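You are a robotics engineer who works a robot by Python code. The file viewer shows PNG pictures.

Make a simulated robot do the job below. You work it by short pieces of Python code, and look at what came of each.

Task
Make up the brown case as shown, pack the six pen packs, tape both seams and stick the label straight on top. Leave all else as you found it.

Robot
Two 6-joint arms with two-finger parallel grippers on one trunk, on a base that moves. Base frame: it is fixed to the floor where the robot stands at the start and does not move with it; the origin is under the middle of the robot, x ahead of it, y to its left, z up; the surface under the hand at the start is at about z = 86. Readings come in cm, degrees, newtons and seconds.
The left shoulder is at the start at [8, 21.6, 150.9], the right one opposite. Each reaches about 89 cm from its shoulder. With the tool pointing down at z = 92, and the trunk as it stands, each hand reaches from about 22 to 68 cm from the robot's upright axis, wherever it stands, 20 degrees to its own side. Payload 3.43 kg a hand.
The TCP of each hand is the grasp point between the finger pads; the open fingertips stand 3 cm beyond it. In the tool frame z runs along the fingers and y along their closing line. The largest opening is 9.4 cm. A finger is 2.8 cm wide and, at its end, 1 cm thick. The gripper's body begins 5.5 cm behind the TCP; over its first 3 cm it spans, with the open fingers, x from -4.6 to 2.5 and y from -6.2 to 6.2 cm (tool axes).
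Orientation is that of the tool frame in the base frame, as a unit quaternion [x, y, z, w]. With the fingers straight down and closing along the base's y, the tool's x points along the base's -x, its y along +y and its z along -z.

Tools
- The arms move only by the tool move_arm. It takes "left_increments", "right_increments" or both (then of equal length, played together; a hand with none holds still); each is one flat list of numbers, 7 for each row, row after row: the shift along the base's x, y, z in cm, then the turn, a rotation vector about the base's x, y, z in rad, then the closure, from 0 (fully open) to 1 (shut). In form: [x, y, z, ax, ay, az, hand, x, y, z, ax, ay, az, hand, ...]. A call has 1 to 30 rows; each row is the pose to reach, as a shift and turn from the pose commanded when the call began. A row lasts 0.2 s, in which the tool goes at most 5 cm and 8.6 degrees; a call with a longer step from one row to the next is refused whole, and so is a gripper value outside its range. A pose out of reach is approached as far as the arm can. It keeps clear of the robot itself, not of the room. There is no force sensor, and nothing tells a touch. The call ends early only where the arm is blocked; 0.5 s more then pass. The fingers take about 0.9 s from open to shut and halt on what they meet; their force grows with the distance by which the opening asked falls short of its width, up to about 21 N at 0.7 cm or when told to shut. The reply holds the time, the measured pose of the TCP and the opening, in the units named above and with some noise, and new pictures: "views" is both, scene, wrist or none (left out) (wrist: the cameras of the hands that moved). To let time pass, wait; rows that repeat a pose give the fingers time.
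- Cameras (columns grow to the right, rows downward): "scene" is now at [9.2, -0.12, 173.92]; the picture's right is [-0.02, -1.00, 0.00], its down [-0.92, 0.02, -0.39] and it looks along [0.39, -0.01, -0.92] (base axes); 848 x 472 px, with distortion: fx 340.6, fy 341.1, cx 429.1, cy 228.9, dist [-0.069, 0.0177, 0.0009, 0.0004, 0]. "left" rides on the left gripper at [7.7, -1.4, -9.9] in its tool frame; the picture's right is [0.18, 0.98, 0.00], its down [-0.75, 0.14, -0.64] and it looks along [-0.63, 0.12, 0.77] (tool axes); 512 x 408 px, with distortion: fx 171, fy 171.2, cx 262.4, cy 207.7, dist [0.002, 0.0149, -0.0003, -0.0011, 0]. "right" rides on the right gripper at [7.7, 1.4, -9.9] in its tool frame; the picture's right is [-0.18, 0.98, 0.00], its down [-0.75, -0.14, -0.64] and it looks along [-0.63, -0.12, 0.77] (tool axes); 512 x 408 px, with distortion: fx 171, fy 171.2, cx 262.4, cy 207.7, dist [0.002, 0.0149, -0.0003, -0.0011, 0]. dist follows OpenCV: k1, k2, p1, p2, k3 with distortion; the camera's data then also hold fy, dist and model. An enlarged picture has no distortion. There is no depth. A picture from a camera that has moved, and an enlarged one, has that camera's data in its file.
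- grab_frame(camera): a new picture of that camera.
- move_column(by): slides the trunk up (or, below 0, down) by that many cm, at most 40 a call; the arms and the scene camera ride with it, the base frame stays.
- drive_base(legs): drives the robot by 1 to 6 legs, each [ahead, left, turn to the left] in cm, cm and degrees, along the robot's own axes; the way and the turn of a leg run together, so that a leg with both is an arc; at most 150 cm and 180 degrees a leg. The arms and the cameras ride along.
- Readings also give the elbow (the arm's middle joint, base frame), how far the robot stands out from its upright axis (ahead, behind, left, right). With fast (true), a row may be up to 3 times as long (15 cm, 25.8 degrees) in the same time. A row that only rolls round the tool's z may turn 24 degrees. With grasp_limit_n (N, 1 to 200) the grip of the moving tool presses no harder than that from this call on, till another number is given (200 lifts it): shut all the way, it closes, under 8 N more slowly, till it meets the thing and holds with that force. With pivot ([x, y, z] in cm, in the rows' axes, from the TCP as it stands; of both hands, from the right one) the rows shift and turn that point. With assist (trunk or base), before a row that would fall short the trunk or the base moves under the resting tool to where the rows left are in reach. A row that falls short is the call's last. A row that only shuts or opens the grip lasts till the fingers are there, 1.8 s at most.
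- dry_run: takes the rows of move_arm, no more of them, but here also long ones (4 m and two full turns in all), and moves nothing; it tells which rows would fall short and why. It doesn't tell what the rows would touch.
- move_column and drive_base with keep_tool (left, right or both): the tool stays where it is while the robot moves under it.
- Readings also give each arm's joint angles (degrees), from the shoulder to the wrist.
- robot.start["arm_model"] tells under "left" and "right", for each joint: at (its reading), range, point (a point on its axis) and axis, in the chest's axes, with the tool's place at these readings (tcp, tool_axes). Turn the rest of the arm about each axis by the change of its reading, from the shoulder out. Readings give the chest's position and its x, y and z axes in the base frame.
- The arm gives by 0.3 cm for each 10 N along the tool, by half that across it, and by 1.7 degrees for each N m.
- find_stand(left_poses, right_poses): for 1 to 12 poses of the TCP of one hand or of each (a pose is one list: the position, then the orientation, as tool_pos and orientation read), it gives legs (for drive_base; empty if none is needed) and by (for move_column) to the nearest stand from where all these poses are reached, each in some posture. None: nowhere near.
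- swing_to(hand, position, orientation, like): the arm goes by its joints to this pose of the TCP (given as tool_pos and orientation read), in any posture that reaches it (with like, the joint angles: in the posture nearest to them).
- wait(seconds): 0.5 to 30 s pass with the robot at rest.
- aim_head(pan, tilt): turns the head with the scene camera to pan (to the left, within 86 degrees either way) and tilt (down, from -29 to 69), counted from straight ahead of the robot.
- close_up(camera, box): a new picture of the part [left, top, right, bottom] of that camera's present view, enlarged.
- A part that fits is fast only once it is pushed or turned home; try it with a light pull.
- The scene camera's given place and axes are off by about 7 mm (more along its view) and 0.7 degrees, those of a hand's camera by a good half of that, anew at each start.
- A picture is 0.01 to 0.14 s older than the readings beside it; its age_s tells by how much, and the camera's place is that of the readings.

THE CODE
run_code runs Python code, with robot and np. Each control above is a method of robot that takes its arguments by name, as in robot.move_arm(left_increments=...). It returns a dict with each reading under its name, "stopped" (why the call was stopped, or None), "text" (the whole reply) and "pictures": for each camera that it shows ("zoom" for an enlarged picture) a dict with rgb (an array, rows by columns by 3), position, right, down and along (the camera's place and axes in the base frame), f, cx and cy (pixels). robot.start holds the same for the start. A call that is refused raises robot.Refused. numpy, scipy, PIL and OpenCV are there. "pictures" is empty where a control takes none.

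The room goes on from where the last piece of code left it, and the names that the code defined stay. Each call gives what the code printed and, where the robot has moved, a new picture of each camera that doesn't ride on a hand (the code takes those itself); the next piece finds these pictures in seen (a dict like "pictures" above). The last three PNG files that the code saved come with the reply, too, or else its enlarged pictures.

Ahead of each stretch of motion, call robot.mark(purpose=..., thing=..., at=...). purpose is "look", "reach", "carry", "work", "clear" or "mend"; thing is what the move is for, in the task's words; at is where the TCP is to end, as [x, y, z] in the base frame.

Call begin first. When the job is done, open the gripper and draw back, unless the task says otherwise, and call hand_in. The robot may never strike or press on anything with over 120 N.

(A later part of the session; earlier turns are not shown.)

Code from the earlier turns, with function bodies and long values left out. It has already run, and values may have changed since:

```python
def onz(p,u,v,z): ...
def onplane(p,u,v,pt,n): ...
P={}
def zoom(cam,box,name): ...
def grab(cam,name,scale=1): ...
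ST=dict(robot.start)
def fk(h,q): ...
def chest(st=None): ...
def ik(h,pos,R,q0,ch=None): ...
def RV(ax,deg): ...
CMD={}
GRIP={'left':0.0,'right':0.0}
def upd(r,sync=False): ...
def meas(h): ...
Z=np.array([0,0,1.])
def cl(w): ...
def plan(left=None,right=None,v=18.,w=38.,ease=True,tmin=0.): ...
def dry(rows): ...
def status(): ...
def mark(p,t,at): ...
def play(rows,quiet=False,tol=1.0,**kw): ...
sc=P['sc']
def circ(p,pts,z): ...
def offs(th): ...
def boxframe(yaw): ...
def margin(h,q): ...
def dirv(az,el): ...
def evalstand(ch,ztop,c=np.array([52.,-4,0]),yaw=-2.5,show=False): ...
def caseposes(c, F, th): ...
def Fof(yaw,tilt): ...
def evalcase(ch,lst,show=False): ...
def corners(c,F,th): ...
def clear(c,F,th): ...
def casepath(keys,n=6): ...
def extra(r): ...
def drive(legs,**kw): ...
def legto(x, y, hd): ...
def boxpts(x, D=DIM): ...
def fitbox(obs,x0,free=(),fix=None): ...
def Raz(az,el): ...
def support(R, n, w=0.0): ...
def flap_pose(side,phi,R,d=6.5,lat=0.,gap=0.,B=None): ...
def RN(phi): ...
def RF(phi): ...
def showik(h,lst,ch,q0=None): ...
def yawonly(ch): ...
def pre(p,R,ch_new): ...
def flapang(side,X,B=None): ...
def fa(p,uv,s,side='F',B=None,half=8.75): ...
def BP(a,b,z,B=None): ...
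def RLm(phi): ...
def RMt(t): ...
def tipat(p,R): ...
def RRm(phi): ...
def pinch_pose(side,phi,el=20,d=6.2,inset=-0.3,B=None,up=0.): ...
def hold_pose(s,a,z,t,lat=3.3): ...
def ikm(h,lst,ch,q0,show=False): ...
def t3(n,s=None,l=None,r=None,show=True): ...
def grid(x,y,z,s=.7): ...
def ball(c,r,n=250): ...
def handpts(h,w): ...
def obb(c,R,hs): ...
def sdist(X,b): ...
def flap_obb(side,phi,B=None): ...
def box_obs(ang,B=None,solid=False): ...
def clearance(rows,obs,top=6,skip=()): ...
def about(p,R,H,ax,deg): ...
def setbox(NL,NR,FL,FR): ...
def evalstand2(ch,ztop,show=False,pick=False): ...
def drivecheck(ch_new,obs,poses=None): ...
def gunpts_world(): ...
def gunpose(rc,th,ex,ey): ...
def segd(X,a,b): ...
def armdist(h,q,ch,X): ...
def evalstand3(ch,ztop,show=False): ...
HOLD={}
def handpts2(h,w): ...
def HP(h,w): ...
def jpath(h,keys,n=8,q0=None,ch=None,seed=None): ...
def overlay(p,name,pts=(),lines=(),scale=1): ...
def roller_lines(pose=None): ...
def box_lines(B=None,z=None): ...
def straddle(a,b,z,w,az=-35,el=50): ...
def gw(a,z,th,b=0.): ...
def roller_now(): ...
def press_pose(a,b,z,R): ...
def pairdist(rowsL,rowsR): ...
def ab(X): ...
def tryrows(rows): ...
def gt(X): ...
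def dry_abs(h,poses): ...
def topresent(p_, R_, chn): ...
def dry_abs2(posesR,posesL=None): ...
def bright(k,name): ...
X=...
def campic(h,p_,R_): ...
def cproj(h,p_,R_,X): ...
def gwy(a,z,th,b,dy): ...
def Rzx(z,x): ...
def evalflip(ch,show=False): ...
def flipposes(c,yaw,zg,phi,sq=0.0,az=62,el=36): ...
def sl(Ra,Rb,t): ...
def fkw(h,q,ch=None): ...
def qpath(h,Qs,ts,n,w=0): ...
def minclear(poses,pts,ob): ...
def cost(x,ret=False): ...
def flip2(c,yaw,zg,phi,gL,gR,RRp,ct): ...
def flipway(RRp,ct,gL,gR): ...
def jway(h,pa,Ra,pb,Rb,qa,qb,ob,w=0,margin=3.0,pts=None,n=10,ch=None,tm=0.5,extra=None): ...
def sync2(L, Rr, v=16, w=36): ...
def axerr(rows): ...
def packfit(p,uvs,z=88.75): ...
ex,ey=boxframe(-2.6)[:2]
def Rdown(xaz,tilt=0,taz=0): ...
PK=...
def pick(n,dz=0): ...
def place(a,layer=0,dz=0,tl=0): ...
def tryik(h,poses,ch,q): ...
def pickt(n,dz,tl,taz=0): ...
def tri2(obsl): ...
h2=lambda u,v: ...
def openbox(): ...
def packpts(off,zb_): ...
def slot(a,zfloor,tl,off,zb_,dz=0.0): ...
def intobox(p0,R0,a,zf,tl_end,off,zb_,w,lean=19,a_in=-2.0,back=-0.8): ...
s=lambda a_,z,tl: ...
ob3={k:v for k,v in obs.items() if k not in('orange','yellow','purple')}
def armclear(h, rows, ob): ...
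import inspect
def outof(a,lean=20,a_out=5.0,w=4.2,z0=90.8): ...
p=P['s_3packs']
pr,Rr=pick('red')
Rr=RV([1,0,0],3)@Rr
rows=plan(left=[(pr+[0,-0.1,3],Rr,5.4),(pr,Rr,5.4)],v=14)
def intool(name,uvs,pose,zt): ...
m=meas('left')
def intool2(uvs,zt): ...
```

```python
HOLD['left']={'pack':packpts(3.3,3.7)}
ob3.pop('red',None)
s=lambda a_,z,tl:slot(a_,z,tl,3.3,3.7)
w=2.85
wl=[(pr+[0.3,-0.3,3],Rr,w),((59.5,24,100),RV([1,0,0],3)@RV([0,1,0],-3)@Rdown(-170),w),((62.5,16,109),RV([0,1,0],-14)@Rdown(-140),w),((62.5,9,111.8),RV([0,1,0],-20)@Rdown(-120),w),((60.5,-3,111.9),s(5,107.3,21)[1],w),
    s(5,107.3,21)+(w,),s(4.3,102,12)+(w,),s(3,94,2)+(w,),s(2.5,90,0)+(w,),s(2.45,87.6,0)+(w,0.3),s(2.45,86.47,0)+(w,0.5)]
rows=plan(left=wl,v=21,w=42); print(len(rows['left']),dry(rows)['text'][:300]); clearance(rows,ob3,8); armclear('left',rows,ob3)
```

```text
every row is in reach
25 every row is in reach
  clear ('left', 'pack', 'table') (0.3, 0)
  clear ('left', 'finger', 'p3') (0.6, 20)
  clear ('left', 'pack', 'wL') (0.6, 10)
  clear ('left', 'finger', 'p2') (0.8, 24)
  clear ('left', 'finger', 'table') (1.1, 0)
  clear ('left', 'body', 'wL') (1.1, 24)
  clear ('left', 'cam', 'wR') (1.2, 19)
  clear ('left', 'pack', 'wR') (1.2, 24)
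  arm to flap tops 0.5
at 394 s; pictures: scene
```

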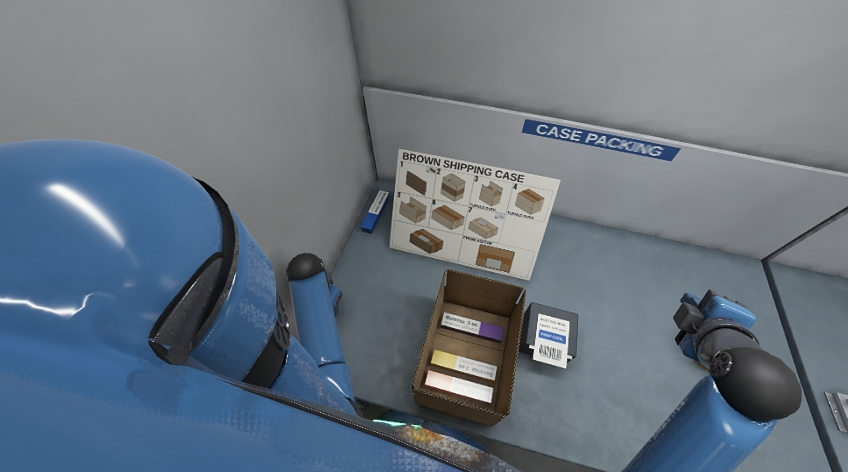

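```python
wl[2]=((62.5,17,109.3),wl[2][1],w); wl[3]=((62.8,10,112.2),RV([0,1,0],-22)@Rdown(-120),w); wl[4]=((60.5,-3,112.2),s(5,107.3,22)[1],w)
rows=plan(left=wl,v=21,w=42); t=dry(rows)['text']; o=clearance(rows,ob3,5)
assert 'every row' in t
mark('carry','red pen pack',wl[-1][0]); play(rows)
grab('left','l_red_in',2); zoom('scene',[400,260,560,430],'s_red_in')
```

```text
every row is in reach
  clear ('left', 'pack', 'table') (0.3, 0)
  clear ('left', 'finger', 'p3') (0.6, 20)
  clear ('left', 'finger', 'p2') (0.8, 24)
  clear ('left', 'pack', 'wL') (0.8, 10)
  clear ('left', 'finger', 'table') (1.1, 0)
left [55.15 -6.15 90.45] err [ 0.05 -0.09  0.28] rot [-0.  -0.3  0.2] w 3.28 q [-21.4, -9.8, 0.0, 101.6, 0.0, -91.5, 126.0]
right [ 58.92 -43.75 122.1 ] err [ 0.05 -0.06  0.15] rot [-0.1  0.1 -0. ] w 0.03 q [5.0, -2.9, 0.0, 140.6, 3.7, -85.9, -93.4]
t 398.9 chest [17.99, -6.15, 149.95] stopped None
at 399 s; pictures: scene, l_red_in.png, s_red_in.png
```

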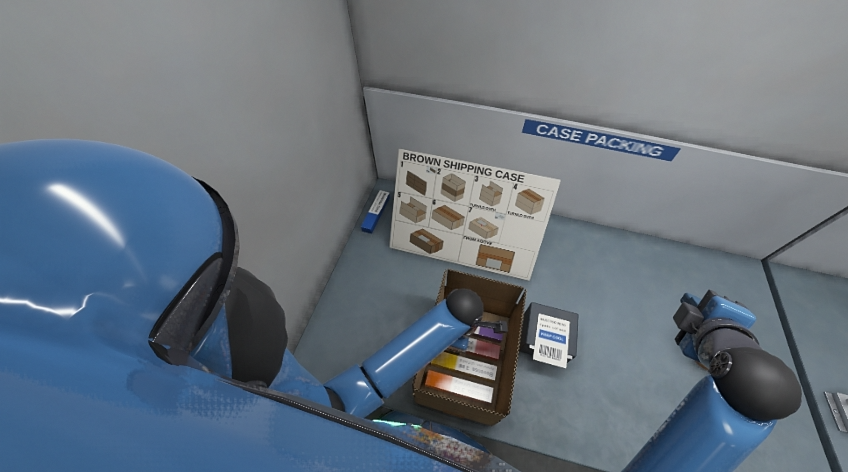

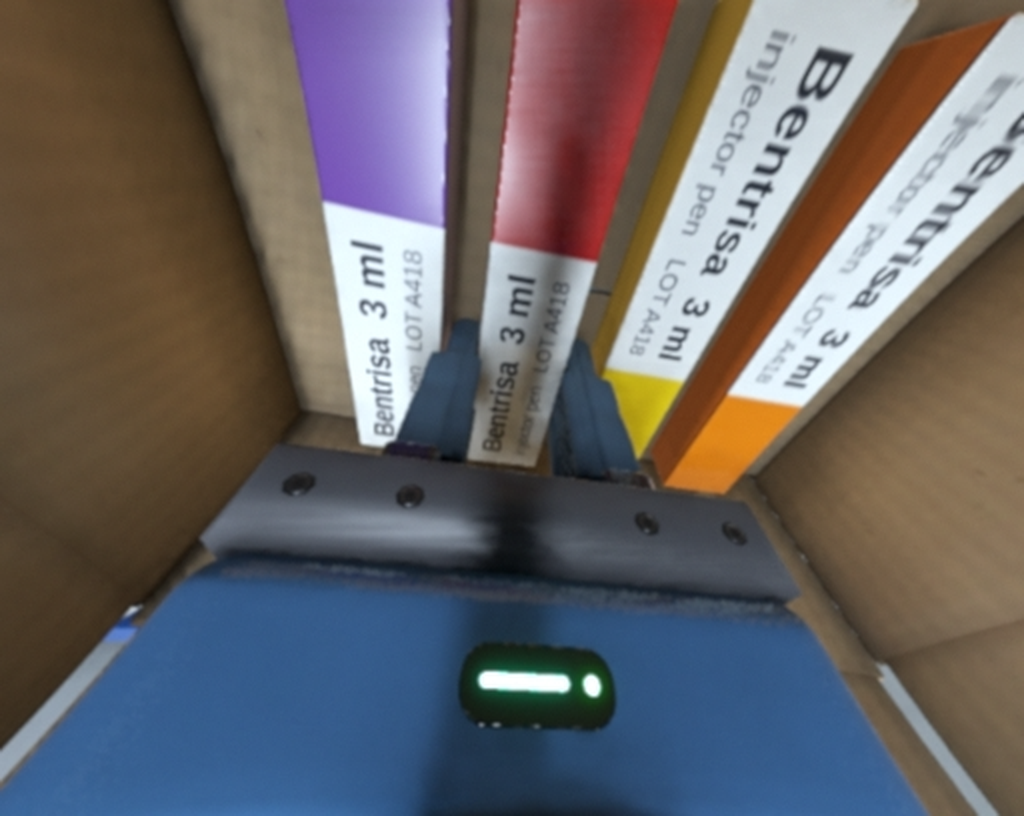

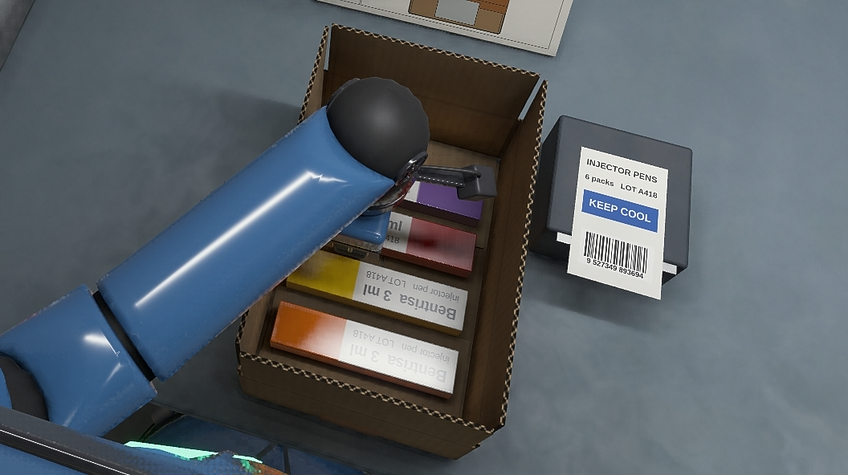

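```python
HOLD.pop('left',None)
ob3['p4']=obb(BP(2.45,0,87.8),np.c_[ex,ey,Z],np.array([1.7,7.8,1.35]))
PK['blue']=((90.95,26.65),175.6)
pb,Rb=pick('blue')
s=lambda a_,z,tl:slot(a_,z,tl,3.3,3.7)
G0=GRIP['left']; GRIP['left']=cl(4.0)
wl=[s(2.45,90.5,0)+(4.0,),s(3.2,95,3)+(4.0,),s(4.5,101.5,11)+(4.2,),s(6,106.6,17)+(4.4,),((66,5,113),RV([0,1,0],-14)@Rdown(-115),4.8),((80,20.5,118.5),RV([0,1,0],-4)@Rdown(-160),5.4),(pb+[0,0,30],Rb,5.6)]
rows=plan(left=wl,v=23,w=42); print(len(rows['left']),dry(rows)['text'][:300]); clearance(rows,{k:v for k,v in ob3.items() if k!='p4'}); armclear('left',rows,ob3)
GRIP['left']=G0
q=np.array(ST['left_joint angles'])
for i,r_ in enumerate(rows['left']):
    q=ik('left',r_[0],r_[1],q,chest())[0]
print(q.round(0),(fk('left',q)[2]@chest()[1].T+chest()[0]).round(1))
print(dry_abs2(None,[(pb+[0,0,30],Rb),(pb+[0,0,23],Rb)]))
print([ (j['range']) for j in robot.start['arm_model']['left']['joints']] if 'joints' in robot.start['arm_model']['left'] else robot.start['arm_model']['left'].keys())
```

```text
left hand would fall short: row 7, 8, 9, 10, 11, 12, 13, 14, 15, 16, 17, 18, 19, 20 (row 7: joint 5 at its end (1 is at the shoulder); short by 1.2 cm and 2.0 degrees; another posture of the arm reaches the last pose; with assist the robot looks for a place from which the rows are in reach)
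19 left hand would fall short: row 7, 8, 9, 10, 11, 12, 13, 14, 15, 16, 17, 18, 19, 20 (row 7: joint 5 at its end (1 is at the shoulder); short by 1.2 cm and 2.0 degrees; another posture of the arm reaches the last pose; with assist the robot looks for a place from which the rows are in reach)
  clear ('left', 'finger', 'p3') (0.1, 0)
  clear ('left', 'finger', 'p2') (0.3, 0)
  clear ('left', 'body', 'wL') (1.1, 2)
  clear ('left', 'cam', 'wR') (1.2, 0)
  clear ('left', 'finger', 'table') (1.7, 0)
  clear ('left', 'wrist', 'wL') (1.7, 0)
  arm to flap tops 1.2
[  30.   57.    0.   52.   -0. -109.  -17.] [[ 31.9  12.1 160.2]
 [ 32.   12.1 150. ]
 [ 40.9  14.2 144.1]
 [ 63.6  19.4 133.4]
 [ 74.1  21.8 133.2]
 [ 94.   26.4 140.2]
 [ 94.   26.4 133.2]]
left hand would fall short: row 1 (row 1: joint 5 at its end (1 is at the shoulder); short by 26.9 cm and 42.0 degrees; another posture of the arm reaches the last pose; with assist the robot looks for a place from which the rows are in reach)
dict_keys(['at', 'range', 'point', 'axis', 'slides', 'tcp', 'tool_axes'])
at 399 s; pictures: scene
```

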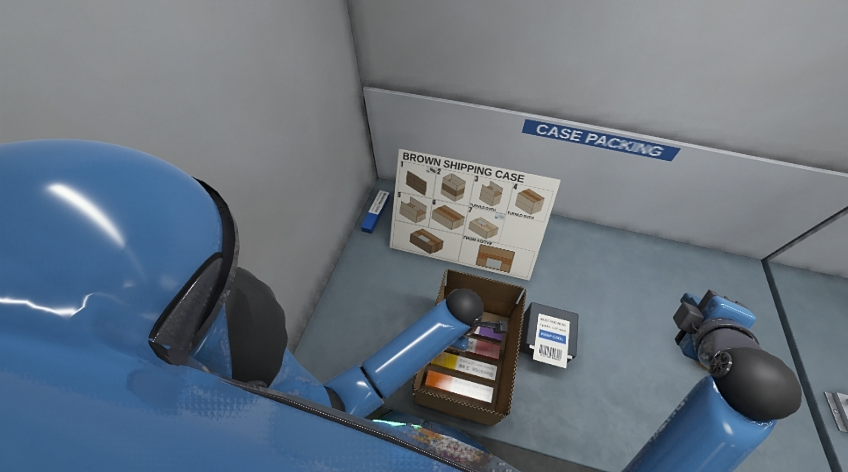

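```python
print(robot.start['arm_model']['left']['range'])
def leanfor(h,p,az,q,lim=-110,ch=None,taz=None):
    ch=ch or chest()
    sh=(fk(h,q)[2]@ch[1].T+ch[0])[1]
    ta=np.degrees(np.arctan2(p[1]-sh[1],p[0]-sh[0])) if taz is None else taz
    for tl in range(0,50):
        R=Rdown(az,tl,ta); o=ik(h,np.array(p,float),R,q,ch)
        if o[0][5]>=lim: return R,tl,o[0]
    return R,tl,o[0]
q=np.array(ST['left_joint angles']); mid=[]
for p_,az,w_ in (((64,2,111.5),-108,4.6),((74,16,114),-140,5.0),((84,24,116.5),-170,5.4),(pb+[0,0,28],175.6,5.6)):
    R,tl,q=leanfor('left',p_,az,q); print(p_,tl,q.round(0)); mid.append((p_,R,w_))
G0=GRIP['left']; GRIP['left']=cl(4.0)
wl=[s(2.45,90.5,0)+(4.0,),s(3.2,95,3)+(4.0,),s(4.5,101.5,11)+(4.2,),s(6,106.6,21)+(4.4,)]+mid
rows=plan(left=wl,v=23,w=42); print(len(rows['left']),dry(rows)['text'][:300]); clearance(rows,{k:v for k,v in ob3.items() if k not in('p4','p3','p2')}); armclear('left',rows,ob3)
GRIP['left']=G0
```

```text
[[-107.0, 107.0], [-66.0, 124.0], [0.0, 0.0], [2.0, 147.0], [-164.0, 164.0], [-115.0, 115.0], [-172.0, 172.0]]
(64, 2, 111.5) 20 [  -0.   -6.    0.  136.   -0. -109.   90.]
(74, 16, 114) 22 [  22.    8.    0.  124.   -0. -110.   35.]
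(84, 24, 116.5) 19 [  30.   26.    0.  102.   -0. -109.   -3.]
[ 94.04  26.41 117.7 ] 0 [  30.   56.    0.   50.   -0. -106.  -17.]
every row is in reach
20 every row is in reach
  clear ('left', 'body', 'wL') (1.1, 2)
  clear ('left', 'cam', 'wR') (1.2, 0)
  clear ('left', 'finger', 'table') (1.7, 0)
  clear ('left', 'wrist', 'wL') (1.7, 0)
  clear ('left', 'finger', 'wL') (1.8, 6)
  clear ('left', 'body', 'wall') (3.0, 19)
  arm to flap tops 1.2
at 399 s; pictures: scene
```

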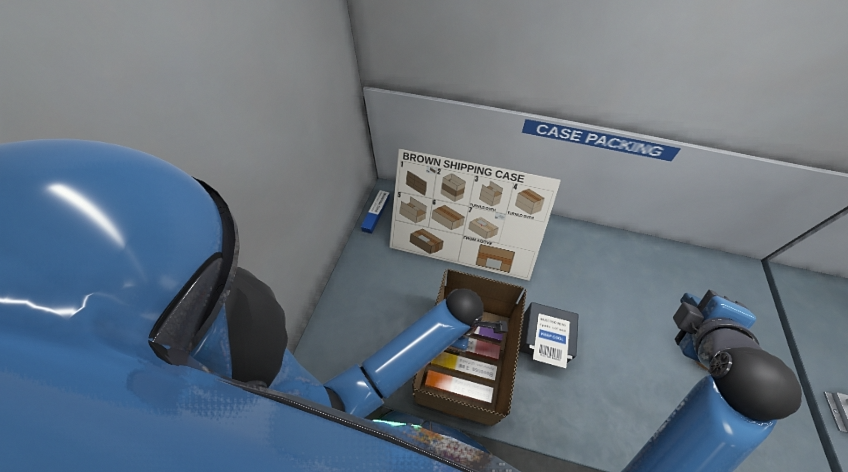

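```python
mark('clear','red pen pack',CMD['left'][0])
play({'left':[(CMD['left'][0],CMD['left'][1],cl(4.0))]},quiet=True)
mark('reach','blue pen pack',pb)
rows=plan(left=wl,v=23,w=42); play(rows)
grab('left','l_blue0',2); zoom('scene',[400,260,560,430],'s_4packs')
```

```text
left [ 93.92  26.21 117.58] err [-0.12 -0.2  -0.12] rot [ 0.3  0.1 -0.1] w 5.5 q [29.9, 55.8, 0.0, 50.9, -0.2, -106.8, -17.4]
right [ 58.93 -43.74 121.92] err [ 0.06 -0.05 -0.03] rot [ 0.  -0.  -0.1] w 0.03 q [5.0, -2.9, 0.0, 140.6, 3.7, -86.0, -93.4]
t 404.1 chest [18.06, -6.19, 149.95] stopped None
at 404 s; pictures: scene, l_blue0.png, s_4packs.png
```

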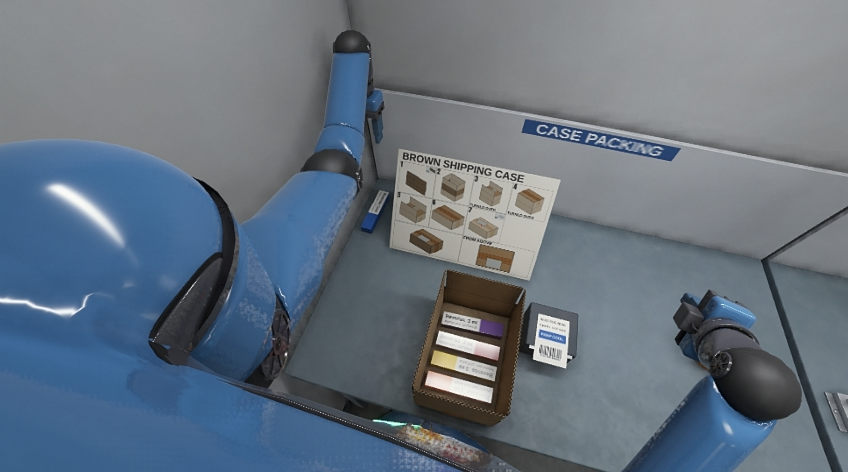

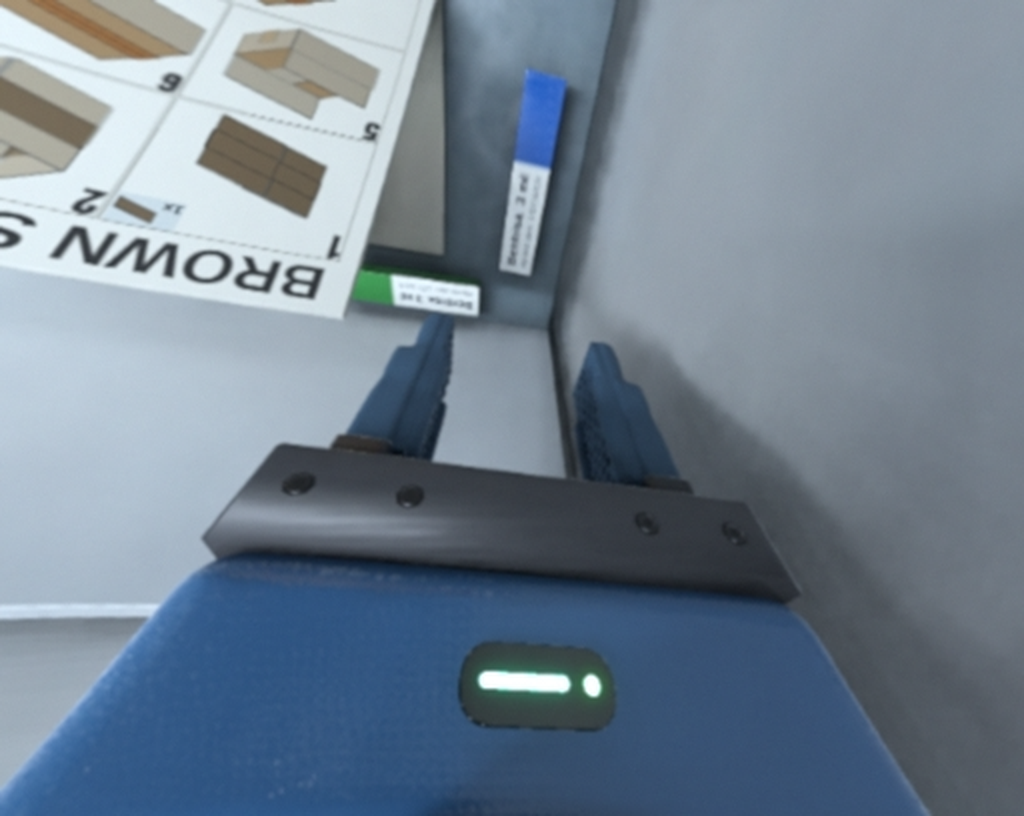

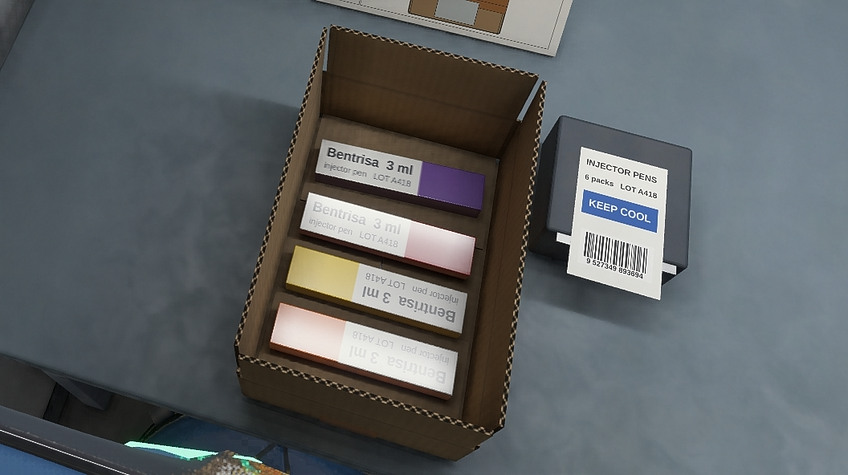

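```python
p=zoom('left',[160,90,300,200],'l_green0')
print(p['rgb'].shape)
p=P['l_blue0']
packfit(p,[h2(527,69),h2(500,270),h2(530,275),h2(567,79)])
for n,uv,z in (('foot corner',(443,254),86.4),('foot',(370,245),86.4),('foot front',(443,10),86.4),('gl',(480,287),88.75),('gl2',(480,315),88.75),('gb',(392,276),88.75),('gb2',(391,305),88.75),('tab corner',(549,328),86.05),('back foot',(460,320),86.05),('top',(343,318),113),('top',(343,318),112),('top',(0,268),113)):
    print(n,onz(p,*h2(*uv),z).round(2))
```

```text
(410, 512, 3)
c [90.6  26.35 88.75] yaw -4.6 L 15.5 W 3.31
foot corner [97.93 17.49 86.4 ]
foot [97.89  9.53 86.4 ]
foot front [80.3  18.49 86.4 ]
gl [100.32  21.93  88.75]
gl2 [103.63  22.    88.75]
gb [100.17  12.25  88.75]
gb2 [103.53  11.66  88.75]
tab corner [105.66  30.78  86.05]
back foot [105.79  19.23  86.05]
top [ 93.64  17.96 113.  ]
top [ 94.14  17.46 112.  ]
top [ 93.19   5.63 113.  ]
at 404 s; pictures: l_green0.png
```

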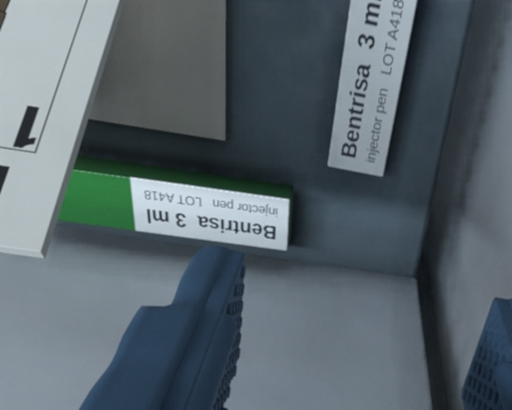

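```python
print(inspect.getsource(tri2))
print('poster TL',tri2(P['s_poster2'],(181,31),P['l_blue0'],h2(343,318)))
print('poster BL',onz(P['s_poster2'],152,342,86.5).round(2),'BR',onz(P['s_poster2'],594,445,86.5).round(2))
sc=seen['scene']
for uv in ((385,92),(500,113),(700,150)): print('back top',onplane(sc,*uv,[106,20,0],dirv(-2.4,0)).round(1))
for uv in ((0,610),(155,606)): print('back top l',onplane(P['l_blue0'],*h2(*uv),[106,20,0],dirv(-2.4,0)).round(1))
qr=np.array(ST['right_joint angles']); print((fk('right',qr)[2]@chest()[1].T+chest()[0]).round(1)); print(meas('right')[1].round(2))
X=np.vstack([v for v in HP('right',0).values()])@meas('right')[1].T+meas('right')[0]; print(X.min(0),X.max(0))
```

```text
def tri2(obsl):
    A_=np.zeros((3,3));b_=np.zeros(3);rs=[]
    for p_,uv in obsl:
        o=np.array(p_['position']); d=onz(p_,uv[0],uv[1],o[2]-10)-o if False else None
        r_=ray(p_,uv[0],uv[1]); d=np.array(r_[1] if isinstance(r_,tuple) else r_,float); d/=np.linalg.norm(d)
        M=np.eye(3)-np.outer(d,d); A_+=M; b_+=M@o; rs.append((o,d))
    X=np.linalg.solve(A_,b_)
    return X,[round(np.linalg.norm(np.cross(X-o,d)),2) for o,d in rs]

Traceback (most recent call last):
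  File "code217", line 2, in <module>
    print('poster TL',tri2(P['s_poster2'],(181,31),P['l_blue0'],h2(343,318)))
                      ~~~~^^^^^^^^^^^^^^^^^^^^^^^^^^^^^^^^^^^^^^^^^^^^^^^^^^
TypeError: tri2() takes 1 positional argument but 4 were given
at 404 s; pictures: none, as the robot has not moved
```

```python
print('poster TL',tri2([(P['s_poster2'],(181,31)),(P['l_blue0'],h2(343,318))]))
print('poster BL',onz(P['s_poster2'],152,342,86.5).round(2),'BR',onz(P['s_poster2'],594,445,86.5).round(2))
sc=grab('scene','s_now')
for uv in ((385,92),(500,113),(700,150)): print('back top',onplane(sc,*uv,[106,20,0],dirv(-2.4,0)).round(1))
for uv in ((0,610),(155,606)): print('back top l',onplane(P['l_blue0'],*h2(*uv),[106,20,0],dirv(-2.4,0)).round(1))
qr=np.array(ST['right_joint angles']); print((fk('right',qr)[2]@chest()[1].T+chest()[0]).round(1)); print(meas('right')[1].round(2))
X=np.vstack([v for v in HP('right',0).values()])@meas('right')[1].T+meas('right')[0]; print(X.min(0),X.max(0))
import os; os.remove('s_now.png')
```

```text
poster TL (array([ 93.72,  17.89, 112.91]), [np.float64(0.04), np.float64(0.04)])
poster BL [78.78 18.59 86.5 ] BR [ 77.17 -23.77  86.5 ]
back top [106.2  24.6 121. ]
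back top [104.9  -6.7 120.3]
back top [102.8 -55.9 120.3]
back top l [105.4   4.6 120.8]
back top l [105.6  10.  120.7]
[[ 19.3 -29.2 160.2]
 [ 19.3 -29.2 150. ]
 [ 18.8 -28.9 139.1]
 [ 21.1 -29.9 113.6]
 [ 30.  -33.5 118.6]
 [ 43.4 -38.9 134.6]
 [ 48.7 -40.6 130.3]]
[[-0.3  -0.59  0.75]
 [-0.96  0.18 -0.23]
 [ 0.   -0.79 -0.62]]
[ 38.33 -51.56 119.29] [ 62.17 -33.76 139.74]
at 404 s; pictures: none, as the robot has not moved
```

```python
print(dry_abs2(None,[(pb+[0,0,22],Rb)]))
def column(by,**kw):
    c0=chest()[0].copy(); r=upd(robot.move_column(by=by,**kw)); d=chest()[0]-c0
    keep=kw.get('keep_tool')
    for h in ('left','right'):
        if keep not in (h,'both'): CMD[h]=(CMD[h][0]+[0,0,d[2]],CMD[h][1])
    status(); return r
mark('reach','blue pen pack',pb)
column(-22)
p=grab('left','l_blue1',2)
```

```text
every row is in reach
left [93.96 26.26 95.81] err [-0.08 -0.15 -0.01] rot [0.3 0.1 0. ] w 5.5 q [29.9, 55.6, 0.0, 50.9, -0.2, -106.5, -17.3]
right [ 58.85 -43.64 100.03] err [-0.02  0.05 -0.04] rot [ 0.  -0.  -0.1] w 0.03 q [5.0, -3.1, 0.0, 140.4, 3.7, -85.5, -93.4]
t 407.4 chest [18.1, -6.04, 128.07] stopped None
at 407 s; pictures: scene, l_blue1.png
```

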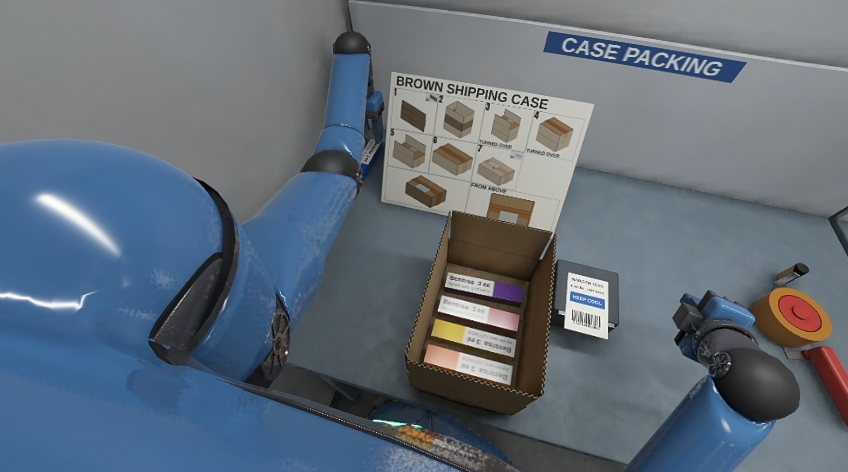

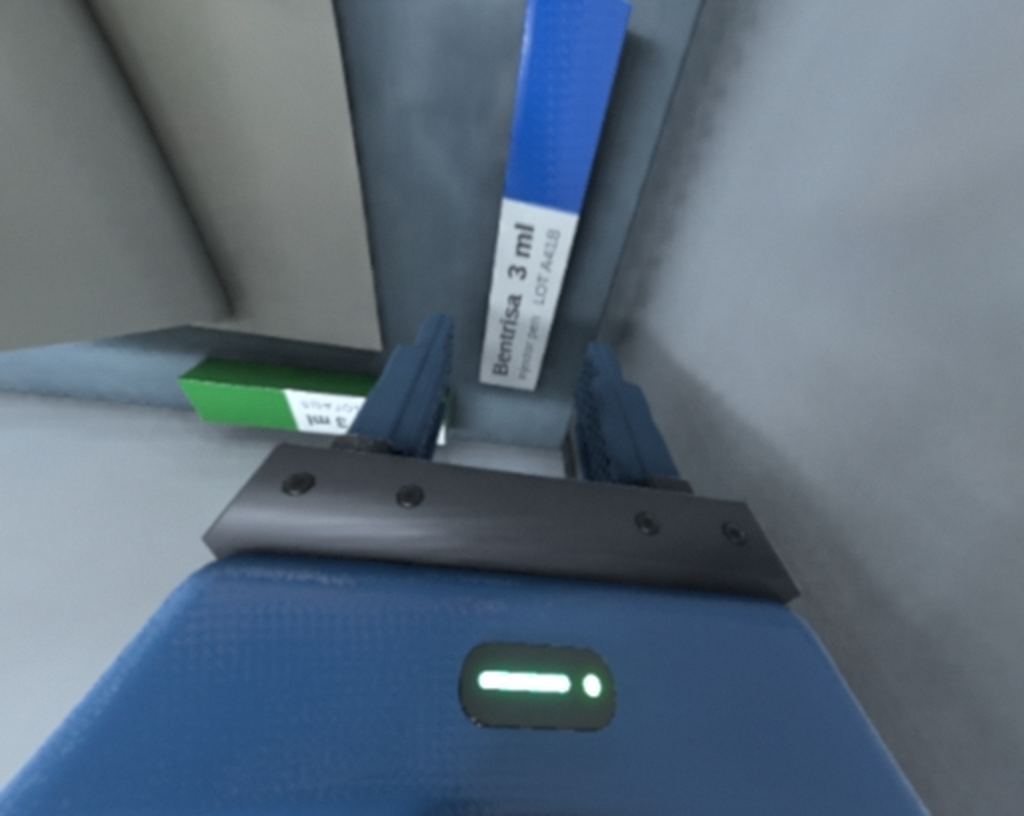

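```python
p=P['l_blue1']
packfit(p,[h2(528,-12),h2(480,382),h2(534,390),h2(631,4)])
for n,uv,z in (('blue end',(480,382),88.75),('blue end',(534,390),88.75),('blue b',(503,197),88.75),('blue b',(579,214),88.75),('blue near',(631,4),88.75),
  ('g r',(178,379),88.75),('g r2',(203,421),88.75),('g b',(284,390),88.75),('g b2',(300,431),88.75),('g l',(444,443),88.75),('g rb',(208,359),86.05),
  ('foot c',(382,350),86.4),('foot',(333,0),86.4),('foot',(190,325),86.4),('rib',(82,0),86.4),('rib',(232,308),86.4),('back',(0,390),86.05),('back',(190,408),86.05),('back',(450,441),86.05),('back',(562,449),86.05)):
    print(n,onz(p,*h2(*uv),z).round(2))
for uv in ((190,325),(100,338),(0,351)): print('rib edge',[onplane(p,*h2(*uv),[90,y,0],[0,1,0]).round(1) for y in (8,10)])
bright('l_blue1','l_blue1b')
```

```text
c [90.64 26.28 88.75] yaw -4.5 L 15.18 W 3.3
blue end [98.08 24.03 88.75]
blue end [98.33 27.33 88.75]
blue b [88.54 24.78 88.75]
blue b [88.81 28.11 88.75]
blue near [83.05 28.53 88.75]
g r [99.77  6.56 88.75]
g r2 [103.05   6.37  88.75]
g b [99.93 12.25 88.75]
g b2 [103.33  12.16  88.75]
g l [103.47  21.66  88.75]
g rb [100.05   6.24  86.05]
foot c [97.92 17.6  86.4 ]
foot [83.79 18.3  86.4 ]
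foot [97.48  6.68 86.4 ]
rib [85.27  9.9  86.4 ]
rib [96.09  9.52 86.4 ]
back [104.11  -7.44  86.05]
back [104.49   3.07  86.05]
back [105.93  21.56  86.05]
back [105.9   30.66  86.05]
rib edge [array([96.7,  8. , 87.8]), array([95.5, 10. , 89.8])]
rib edge [array([95.4,  8. , 91.8]), array([94.4, 10. , 93.4])]
rib edge [array([94.6,  8. , 94.5]), array([93.6, 10. , 95.8])]
at 407 s; pictures: l_blue1b.png
```

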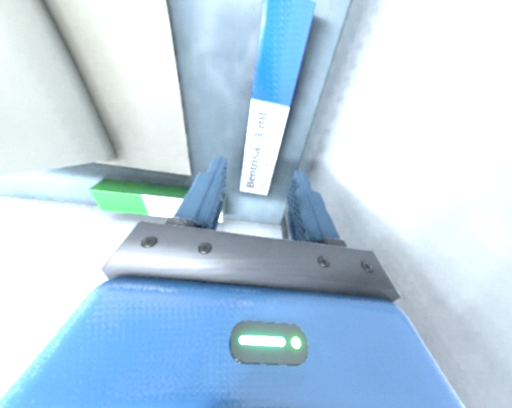

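```python
pb=np.array([93.65,26.45,89.75]); Rb=Rdown(175.5)
mark('reach','blue pen pack',pb)
rows=plan(left=[(pb,Rb,5.4)],v=13); print(dry(rows)['text']); play(rows,quiet=True)
play({'left':[(pb,Rb,cl(2.85))]})
grab('left','l_blue2',2)
```

```text
every row is in reach
every row is in reach
left [93.59 26.33 89.6 ] err [-0.06 -0.12 -0.15] rot [0.3 0.1 0.1] w 3.27 q [30.1, 52.8, 0.0, 45.6, -0.2, -98.4, -17.4]
right [ 58.9  -43.7   99.92] err [ 0.03 -0.01 -0.15] rot [ 0.   0.1 -0.2] w 0.03 q [5.0, -3.1, 0.0, 140.3, 3.7, -85.5, -93.5]
t 409.6 chest [18.16, -6.26, 128.03] stopped None
at 410 s; pictures: scene, l_blue2.png
```

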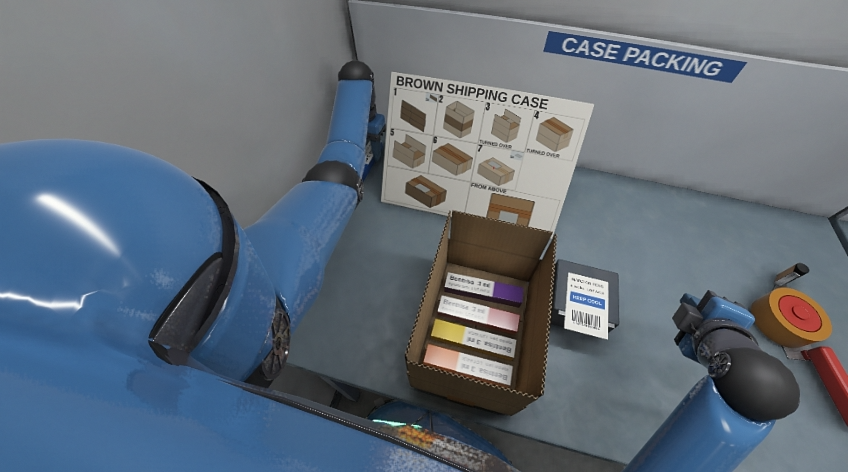

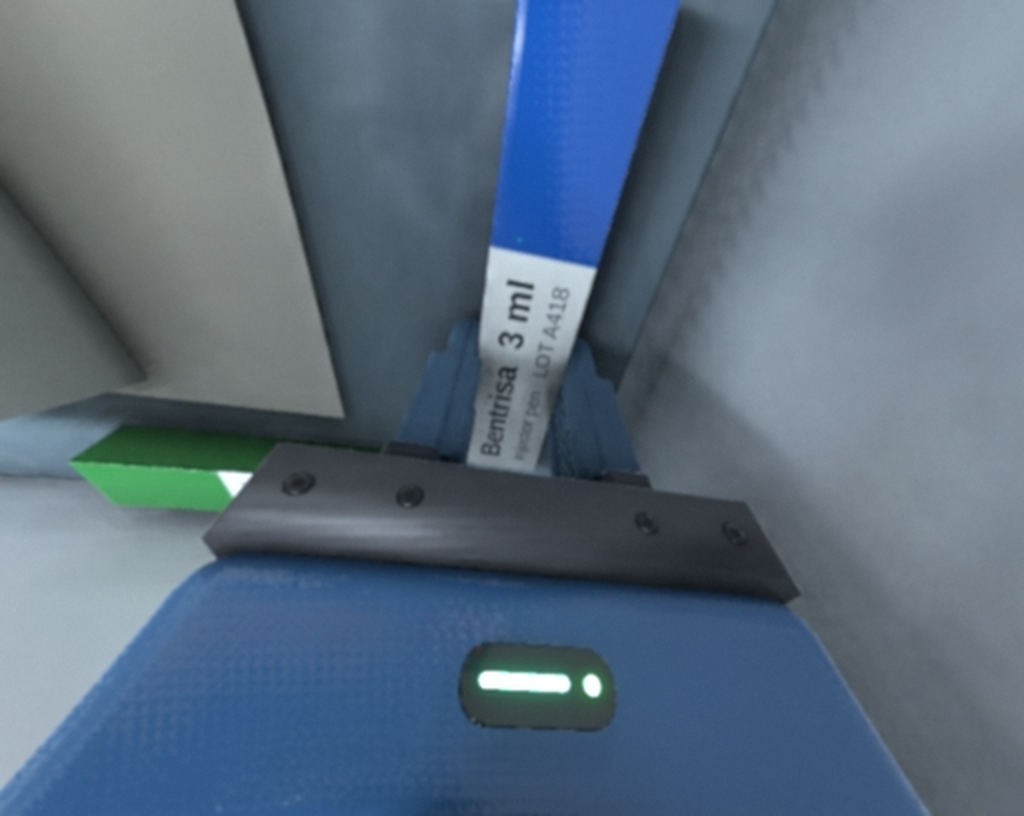

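```python
m=meas('left'); o=intool('l_blue2',[(490,245),(596,267)],m[:2],0.85); print(o.round(2))
p=P['l_blue2']
for n,uv,z in (('g r',(71,462),88.75),('g r2',(116,506),88.75),('g b',(216,471),88.75),('foot c',(343,417),86.4),('rib',(147,378),86.4),('rib',(0,186),86.4),('back',(0,476),86.05)):
    print(n,onz(p,*h2(*uv),z).round(2))
offb=o[:,0].mean()-1.72; print('off',offb)
HOLD['left']={'pack':packpts(offb,3.55)}
mark('carry','blue pen pack',slot(-2.5,89.15,0,offb,3.55)[0])
column(22)
# obstacles at the poster
Bp=np.c_[dirv(-2.2,0),dirv(87.8,0),Z]
up=np.array([93.72,17.9,112.9])-np.array([79.1,18.55,86.4]); Lp=np.linalg.norm(up); up/=Lp; side=dirv(87.8,0)
ob3['poster']=obb(np.array([79.1,18.55,86.4])+up*Lp/2-side*21.2,np.c_[np.cross(side,up),side,up],np.array([0.3,21.2,Lp/2]))
ob3['foot']=obb(np.array([88.3,-3.2,86.25]),Bp,np.array([9.1,21.2,0.25]))
ob3['rib']=obb(np.array([91.5,2,94]),Bp,np.array([4.3,7.8,8]))
ob3['back']=obb(np.array([110.75,21.4,100]),Bp,np.array([5,60,20.8]))
ob3['wall']=obb(np.array([90,44,100]),Bp,np.array([150,9.2,100]))
s=lambda a_,z,tl:slot(a_,z,tl,offb,3.55); w=2.85
q=np.array(ST['left_joint angles']); mid=[]
for p_,az in (((84,25,112.6),-178),((74,16.5,113),-145),((64,3,112.6),-110)):
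    R,tl,q=leanfor('left',p_,az,q); print(p_,tl,q.round(0)); mid.append((p_,R,w))
wl=mid+[s(4,107.3,22)+(w,),s(2,102,13)+(w,),s(-1.5,95.5,4)+(w,),s(-2.5,91,0)+(w,),s(-2.5,89.25,0)+(w,0.55)]
rows=plan(left=wl,v=22,w=42); print(len(rows['left']),dry(rows)['text'][:300]); clearance(rows,ob3,8); armclear('left',rows,ob3)
```

```text
[[ 4.94 -1.93  0.85]
 [ 4.92  1.3   0.85]]
g r [99.6   6.9  88.75]
g r2 [102.93   6.63  88.75]
g b [99.74 12.47 88.75]
foot c [97.86 17.64 86.4 ]
rib [96.4   9.64 86.4 ]
rib [89.46  9.91 86.4 ]
back [104.49  -1.7   86.05]
off 3.2074742904418967
left [ 93.72  26.31 111.52] err [ 0.07 -0.14  0.01] rot [0.3 0.1 0.1] w 3.27 q [30.1, 53.0, 0.0, 45.9, -0.2, -98.9, -17.4]
right [ 58.84 -43.69 121.76] err [-0.03  0.   -0.07] rot [ 0.   0.1 -0.2] w 0.03 q [4.9, -2.6, 0.0, 140.7, 3.7, -86.4, -93.3]
t 412.9 chest [18.2, -6.23, 149.79] stopped None
(84, 25, 112.6) 11 [  31.   28.    0.   93.    0. -110.  -12.]
(74, 16.5, 113) 21 [  23.    7.    0.  123.    0. -110.   29.]
(64, 3, 112.6) 22 [   1.   -7.    0.  139.   -0. -109.   86.]
every row is in reach
23 every row is in reach
  clear ('left', 'pack', 'p2') (0.1, 22)
  clear ('left', 'finger', 'p2') (0.7, 22)
  clear ('left', 'finger', 'p1') (0.9, 22)
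  clear ('left', 'finger', 'p4') (1.0, 22)
  clear ('left', 'cam', 'wR') (1.1, 19)
  clear ('left', 'pack', 'wL') (1.1, 15)
  clear ('left', 'body', 'wL') (1.2, 22)
  clear ('left', 'pack', 'wR') (1.2, 22)
  arm to flap tops 2.4
at 413 s; pictures: scene
```

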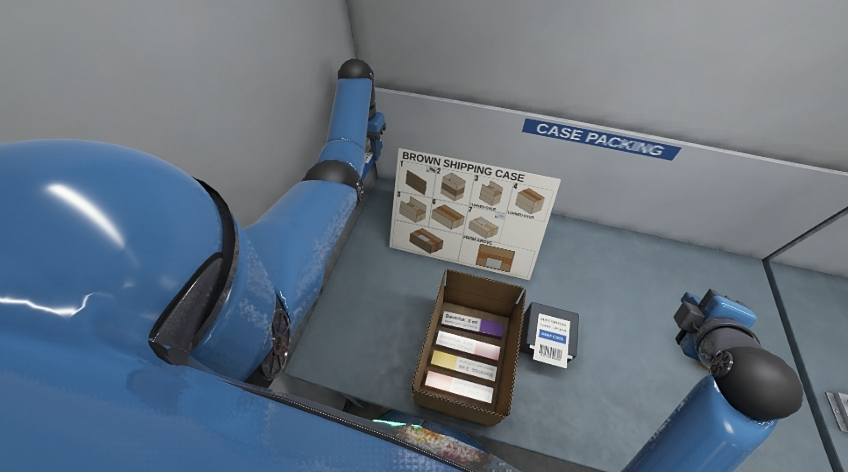

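```python
wl[-1]=s(-2.5,89.42,0)+(w,0.55)
rows=plan(left=wl,v=22,w=42)
mark('carry','blue pen pack',wl[-1][0]); play(rows)
grab('left','l_blue_in',2); zoom('scene',[400,260,560,430],'s_blue_in')
```

```text
left [50.18 -6.12 93.16] err [ 0.03 -0.19  0.19] rot [-0.2  0.1  0.2] w 3.27 q [-28.1, -15.9, 0.0, 112.1, 0.2, -96.2, 132.7]
right [ 59.1  -43.75 121.98] err [ 0.23 -0.06  0.15] rot [ 0.   0.1 -0.2] w 0.03 q [5.0, -2.5, 0.0, 140.8, 3.7, -86.5, -93.4]
t 417.7 chest [18.15, -6.24, 149.79] stopped None
at 418 s; pictures: scene, l_blue_in.png, s_blue_in.png
```

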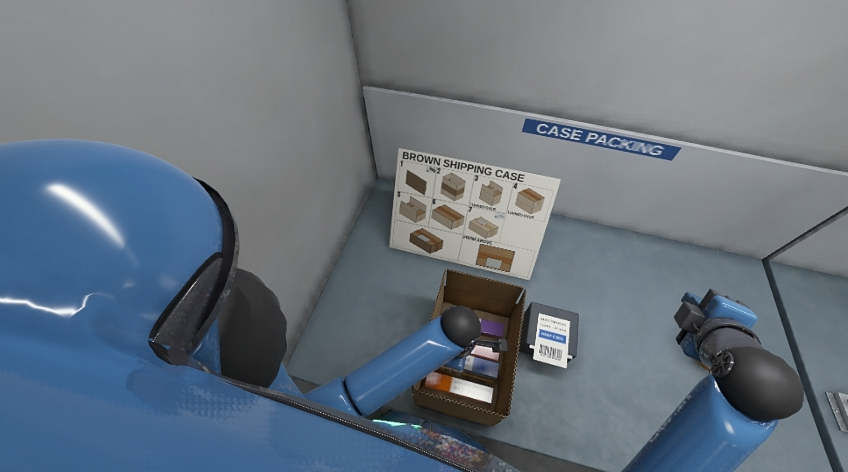

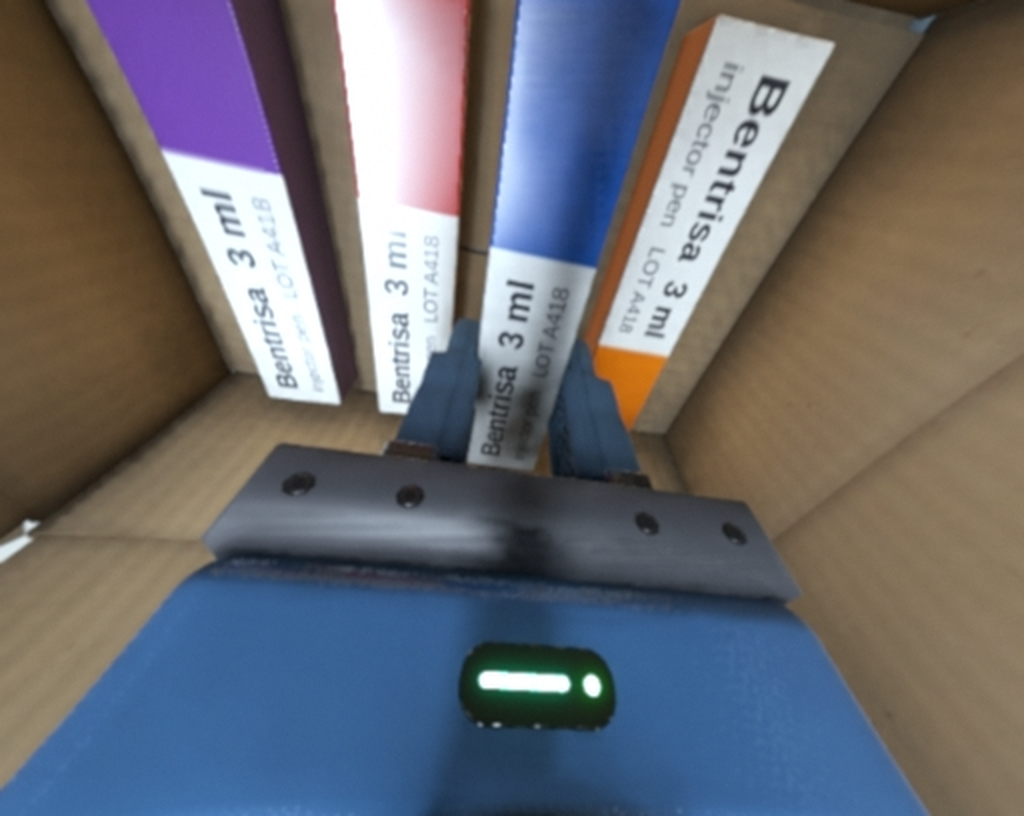

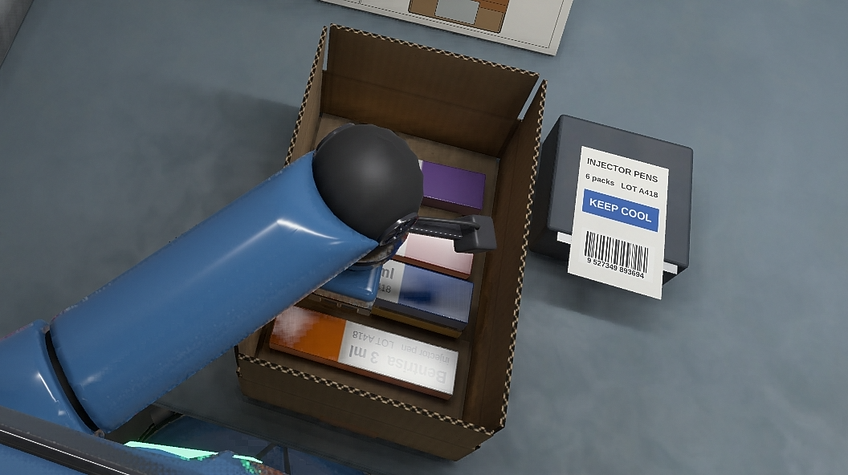

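```python
HOLD.pop('left',None)
ob3['p5']=obb(BP(-2.5,0,90.75),np.c_[ex,ey,Z],np.array([1.7,7.8,1.35]))
gax=dirv(88.3,0); gcl=dirv(-1.7,0); GC=np.array([101.6,14.4,87.4])
ob3['green']=obb(GC,np.c_[gcl,gax,Z],np.array([1.7,7.8,1.35]))
def gp(s_,lam,t,ztip,dx=0.):
    R=RV(gax,-t)@RV(gcl,-lam)@Rdown(88.3-180)
    tip=GC+gax*s_+gcl*dx; tip[2]=ztip
    return tip-R[:,2]*2.95,R
def armobs(h,q,ch,ob,keys):
    pts=fk(h,q)[2]@ch[1].T+ch[0]; o={}
    for k in keys:
        f=np.linspace(0,1,15)[:,None]
        o[k]=(round(float(sdist(pts[1]+(pts[3]-pts[1])*f,ob[k]).min()-7),1),round(float(sdist(pts[3]+(pts[5]-pts[3])*f,ob[k]).min()-5.2),1))
    return o
def poseclear(h,p_,R_,w,ob,n=6):
    o=[]
    for part,pts in HP(h,w).items():
        X=pts@R_.T+p_
        for k,b in ob.items(): o.append((round(float(sdist(X,b).min()),2),part,k))
    return sorted(o)[:n]
c=chest(); hd=ST['robot x, y, heading'][2]; print(ST['robot x, y, heading'])
for zt in (126,124,122):
    ch=(np.array([c[0][0],c[0][1],zt]),c[1])
    for t in (16,19):
        for args in ((3.5,21.5,t,87.6,0.1),(12,0,t,87.7,-0.3)):
            p_,R_=gp(*args); o=ik('left',p_,R_,np.array([30,53,0,46,0,-90,70.]),ch)
            print(zt,args,o[0].round(0),np.round(o[1],2),armobs('left',o[0],ch,ob3,['poster','wall','wL']))
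for t in (16,19):
    for args in ((3.5,21.5,t,87.6,0.1),(12,0,t,87.7,-0.3)):
        print(args,poseclear('left',*gp(*args),5.0,ob3))
```

```text
[18.15, -6.28, -17.0]
126 (3.5, 21.5, 16, 87.6, 0.1) [ 30.  63.   0.  27.  25. -81.  70.] 0.0 {'poster': (17.6, 2.1), 'wall': (9.2, 2.7), 'wL': (13.6, 16.1)}
126 (12, 0, 16, 87.7, -0.3) [ 30.  58.   0.  39.   4. -81.  75.] 0.0 {'poster': (17.4, 2.4), 'wall': (9.4, 2.8), 'wL': (12.6, 15.2)}
126 (3.5, 21.5, 19, 87.6, 0.1) [ 30.  58.   0.  36.  26. -82.  71.] 0.0 {'poster': (17.3, 2.2), 'wall': (9.4, 2.7), 'wL': (12.5, 15.1)}
126 (12, 0, 19, 87.7, -0.3) [ 30.  55.   0.  45.   5. -82.  75.] 0.0 {'poster': (17.3, 2.5), 'wall': (9.5, 2.8), 'wL': (11.8, 14.6)}
124 (3.5, 21.5, 16, 87.6, 0.1) [ 30.  62.   0.  32.  25. -85.  72.] 0.0 {'poster': (16.6, 2.0), 'wall': (9.2, 2.7), 'wL': (12.3, 15.3)}
124 (12, 0, 16, 87.7, -0.3) [ 30.  58.   0.  42.   4. -85.  75.] 0.0 {'poster': (16.4, 2.3), 'wall': (9.4, 2.8), 'wL': (11.7, 14.8)}
124 (3.5, 21.5, 19, 87.6, 0.1) [ 30.  58.   0.  40.  26. -85.  72.] 0.0 {'poster': (16.4, 2.2), 'wall': (9.4, 2.7), 'wL': (11.5, 14.8)}
124 (12, 0, 19, 87.7, -0.3) [ 30.  55.   0.  48.   5. -85.  75.] 0.0 {'poster': (16.3, 2.5), 'wall': (9.5, 2.8), 'wL': (11.1, 14.5)}
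122 (3.5, 21.5, 16, 87.6, 0.1) [ 30.  62.   0.  36.  25. -88.  74.] 0.0 {'poster': (15.6, 2.0), 'wall': (9.2, 2.7), 'wL': (11.2, 14.9)}
122 (12, 0, 16, 87.7, -0.3) [ 30.  59.   0.  44.   4. -88.  76.] 0.0 {'poster': (15.5, 2.3), 'wall': (9.3, 2.8), 'wL': (10.8, 14.7)}
122 (3.5, 21.5, 19, 87.6, 0.1) [ 30.  58.   0.  43.  26. -88.  74.] 0.0 {'poster': (15.4, 2.1), 'wall': (9.3, 2.7), 'wL': (10.6, 14.7)}
122 (12, 0, 19, 87.7, -0.3) [ 30.  56.   0.  50.   5. -88.  76.] 0.0 {'poster': (15.4, 2.5), 'wall': (9.4, 2.8), 'wL': (10.3, 14.6)}
(3.5, 21.5, 16, 87.6, 0.1) [(0.08, 'finger', 'table'), (0.28, 'finger', 'back'), (0.32, 'finger', 'foot'), (0.46, 'finger', 'green'), (0.67, 'body', 'back'), (2.7, 'wrist', 'wall')]
(12, 0, 16, 87.7, -0.3) [(0.68, 'finger', 'table'), (0.87, 'finger', 'back'), (1.49, 'body', 'back'), (2.8, 'wrist', 'wall'), (2.82, 'finger', 'green'), (3.34, 'body', 'wall')]
(3.5, 21.5, 19, 87.6, 0.1) [(-0.08, 'finger', 'table'), (0.24, 'finger', 'foot'), (0.31, 'finger', 'back'), (0.4, 'finger', 'green'), (1.1, 'body', 'back'), (2.71, 'wrist', 'wall')]
(12, 0, 19, 87.7, -0.3) [(0.5, 'finger', 'table'), (0.93, 'finger', 'back'), (2.0, 'body', 'back'), (2.81, 'finger', 'green'), (2.81, 'wrist', 'wall'), (3.34, 'body', 'wall')]
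at 418 s; pictures: none, as the robot has not moved
```

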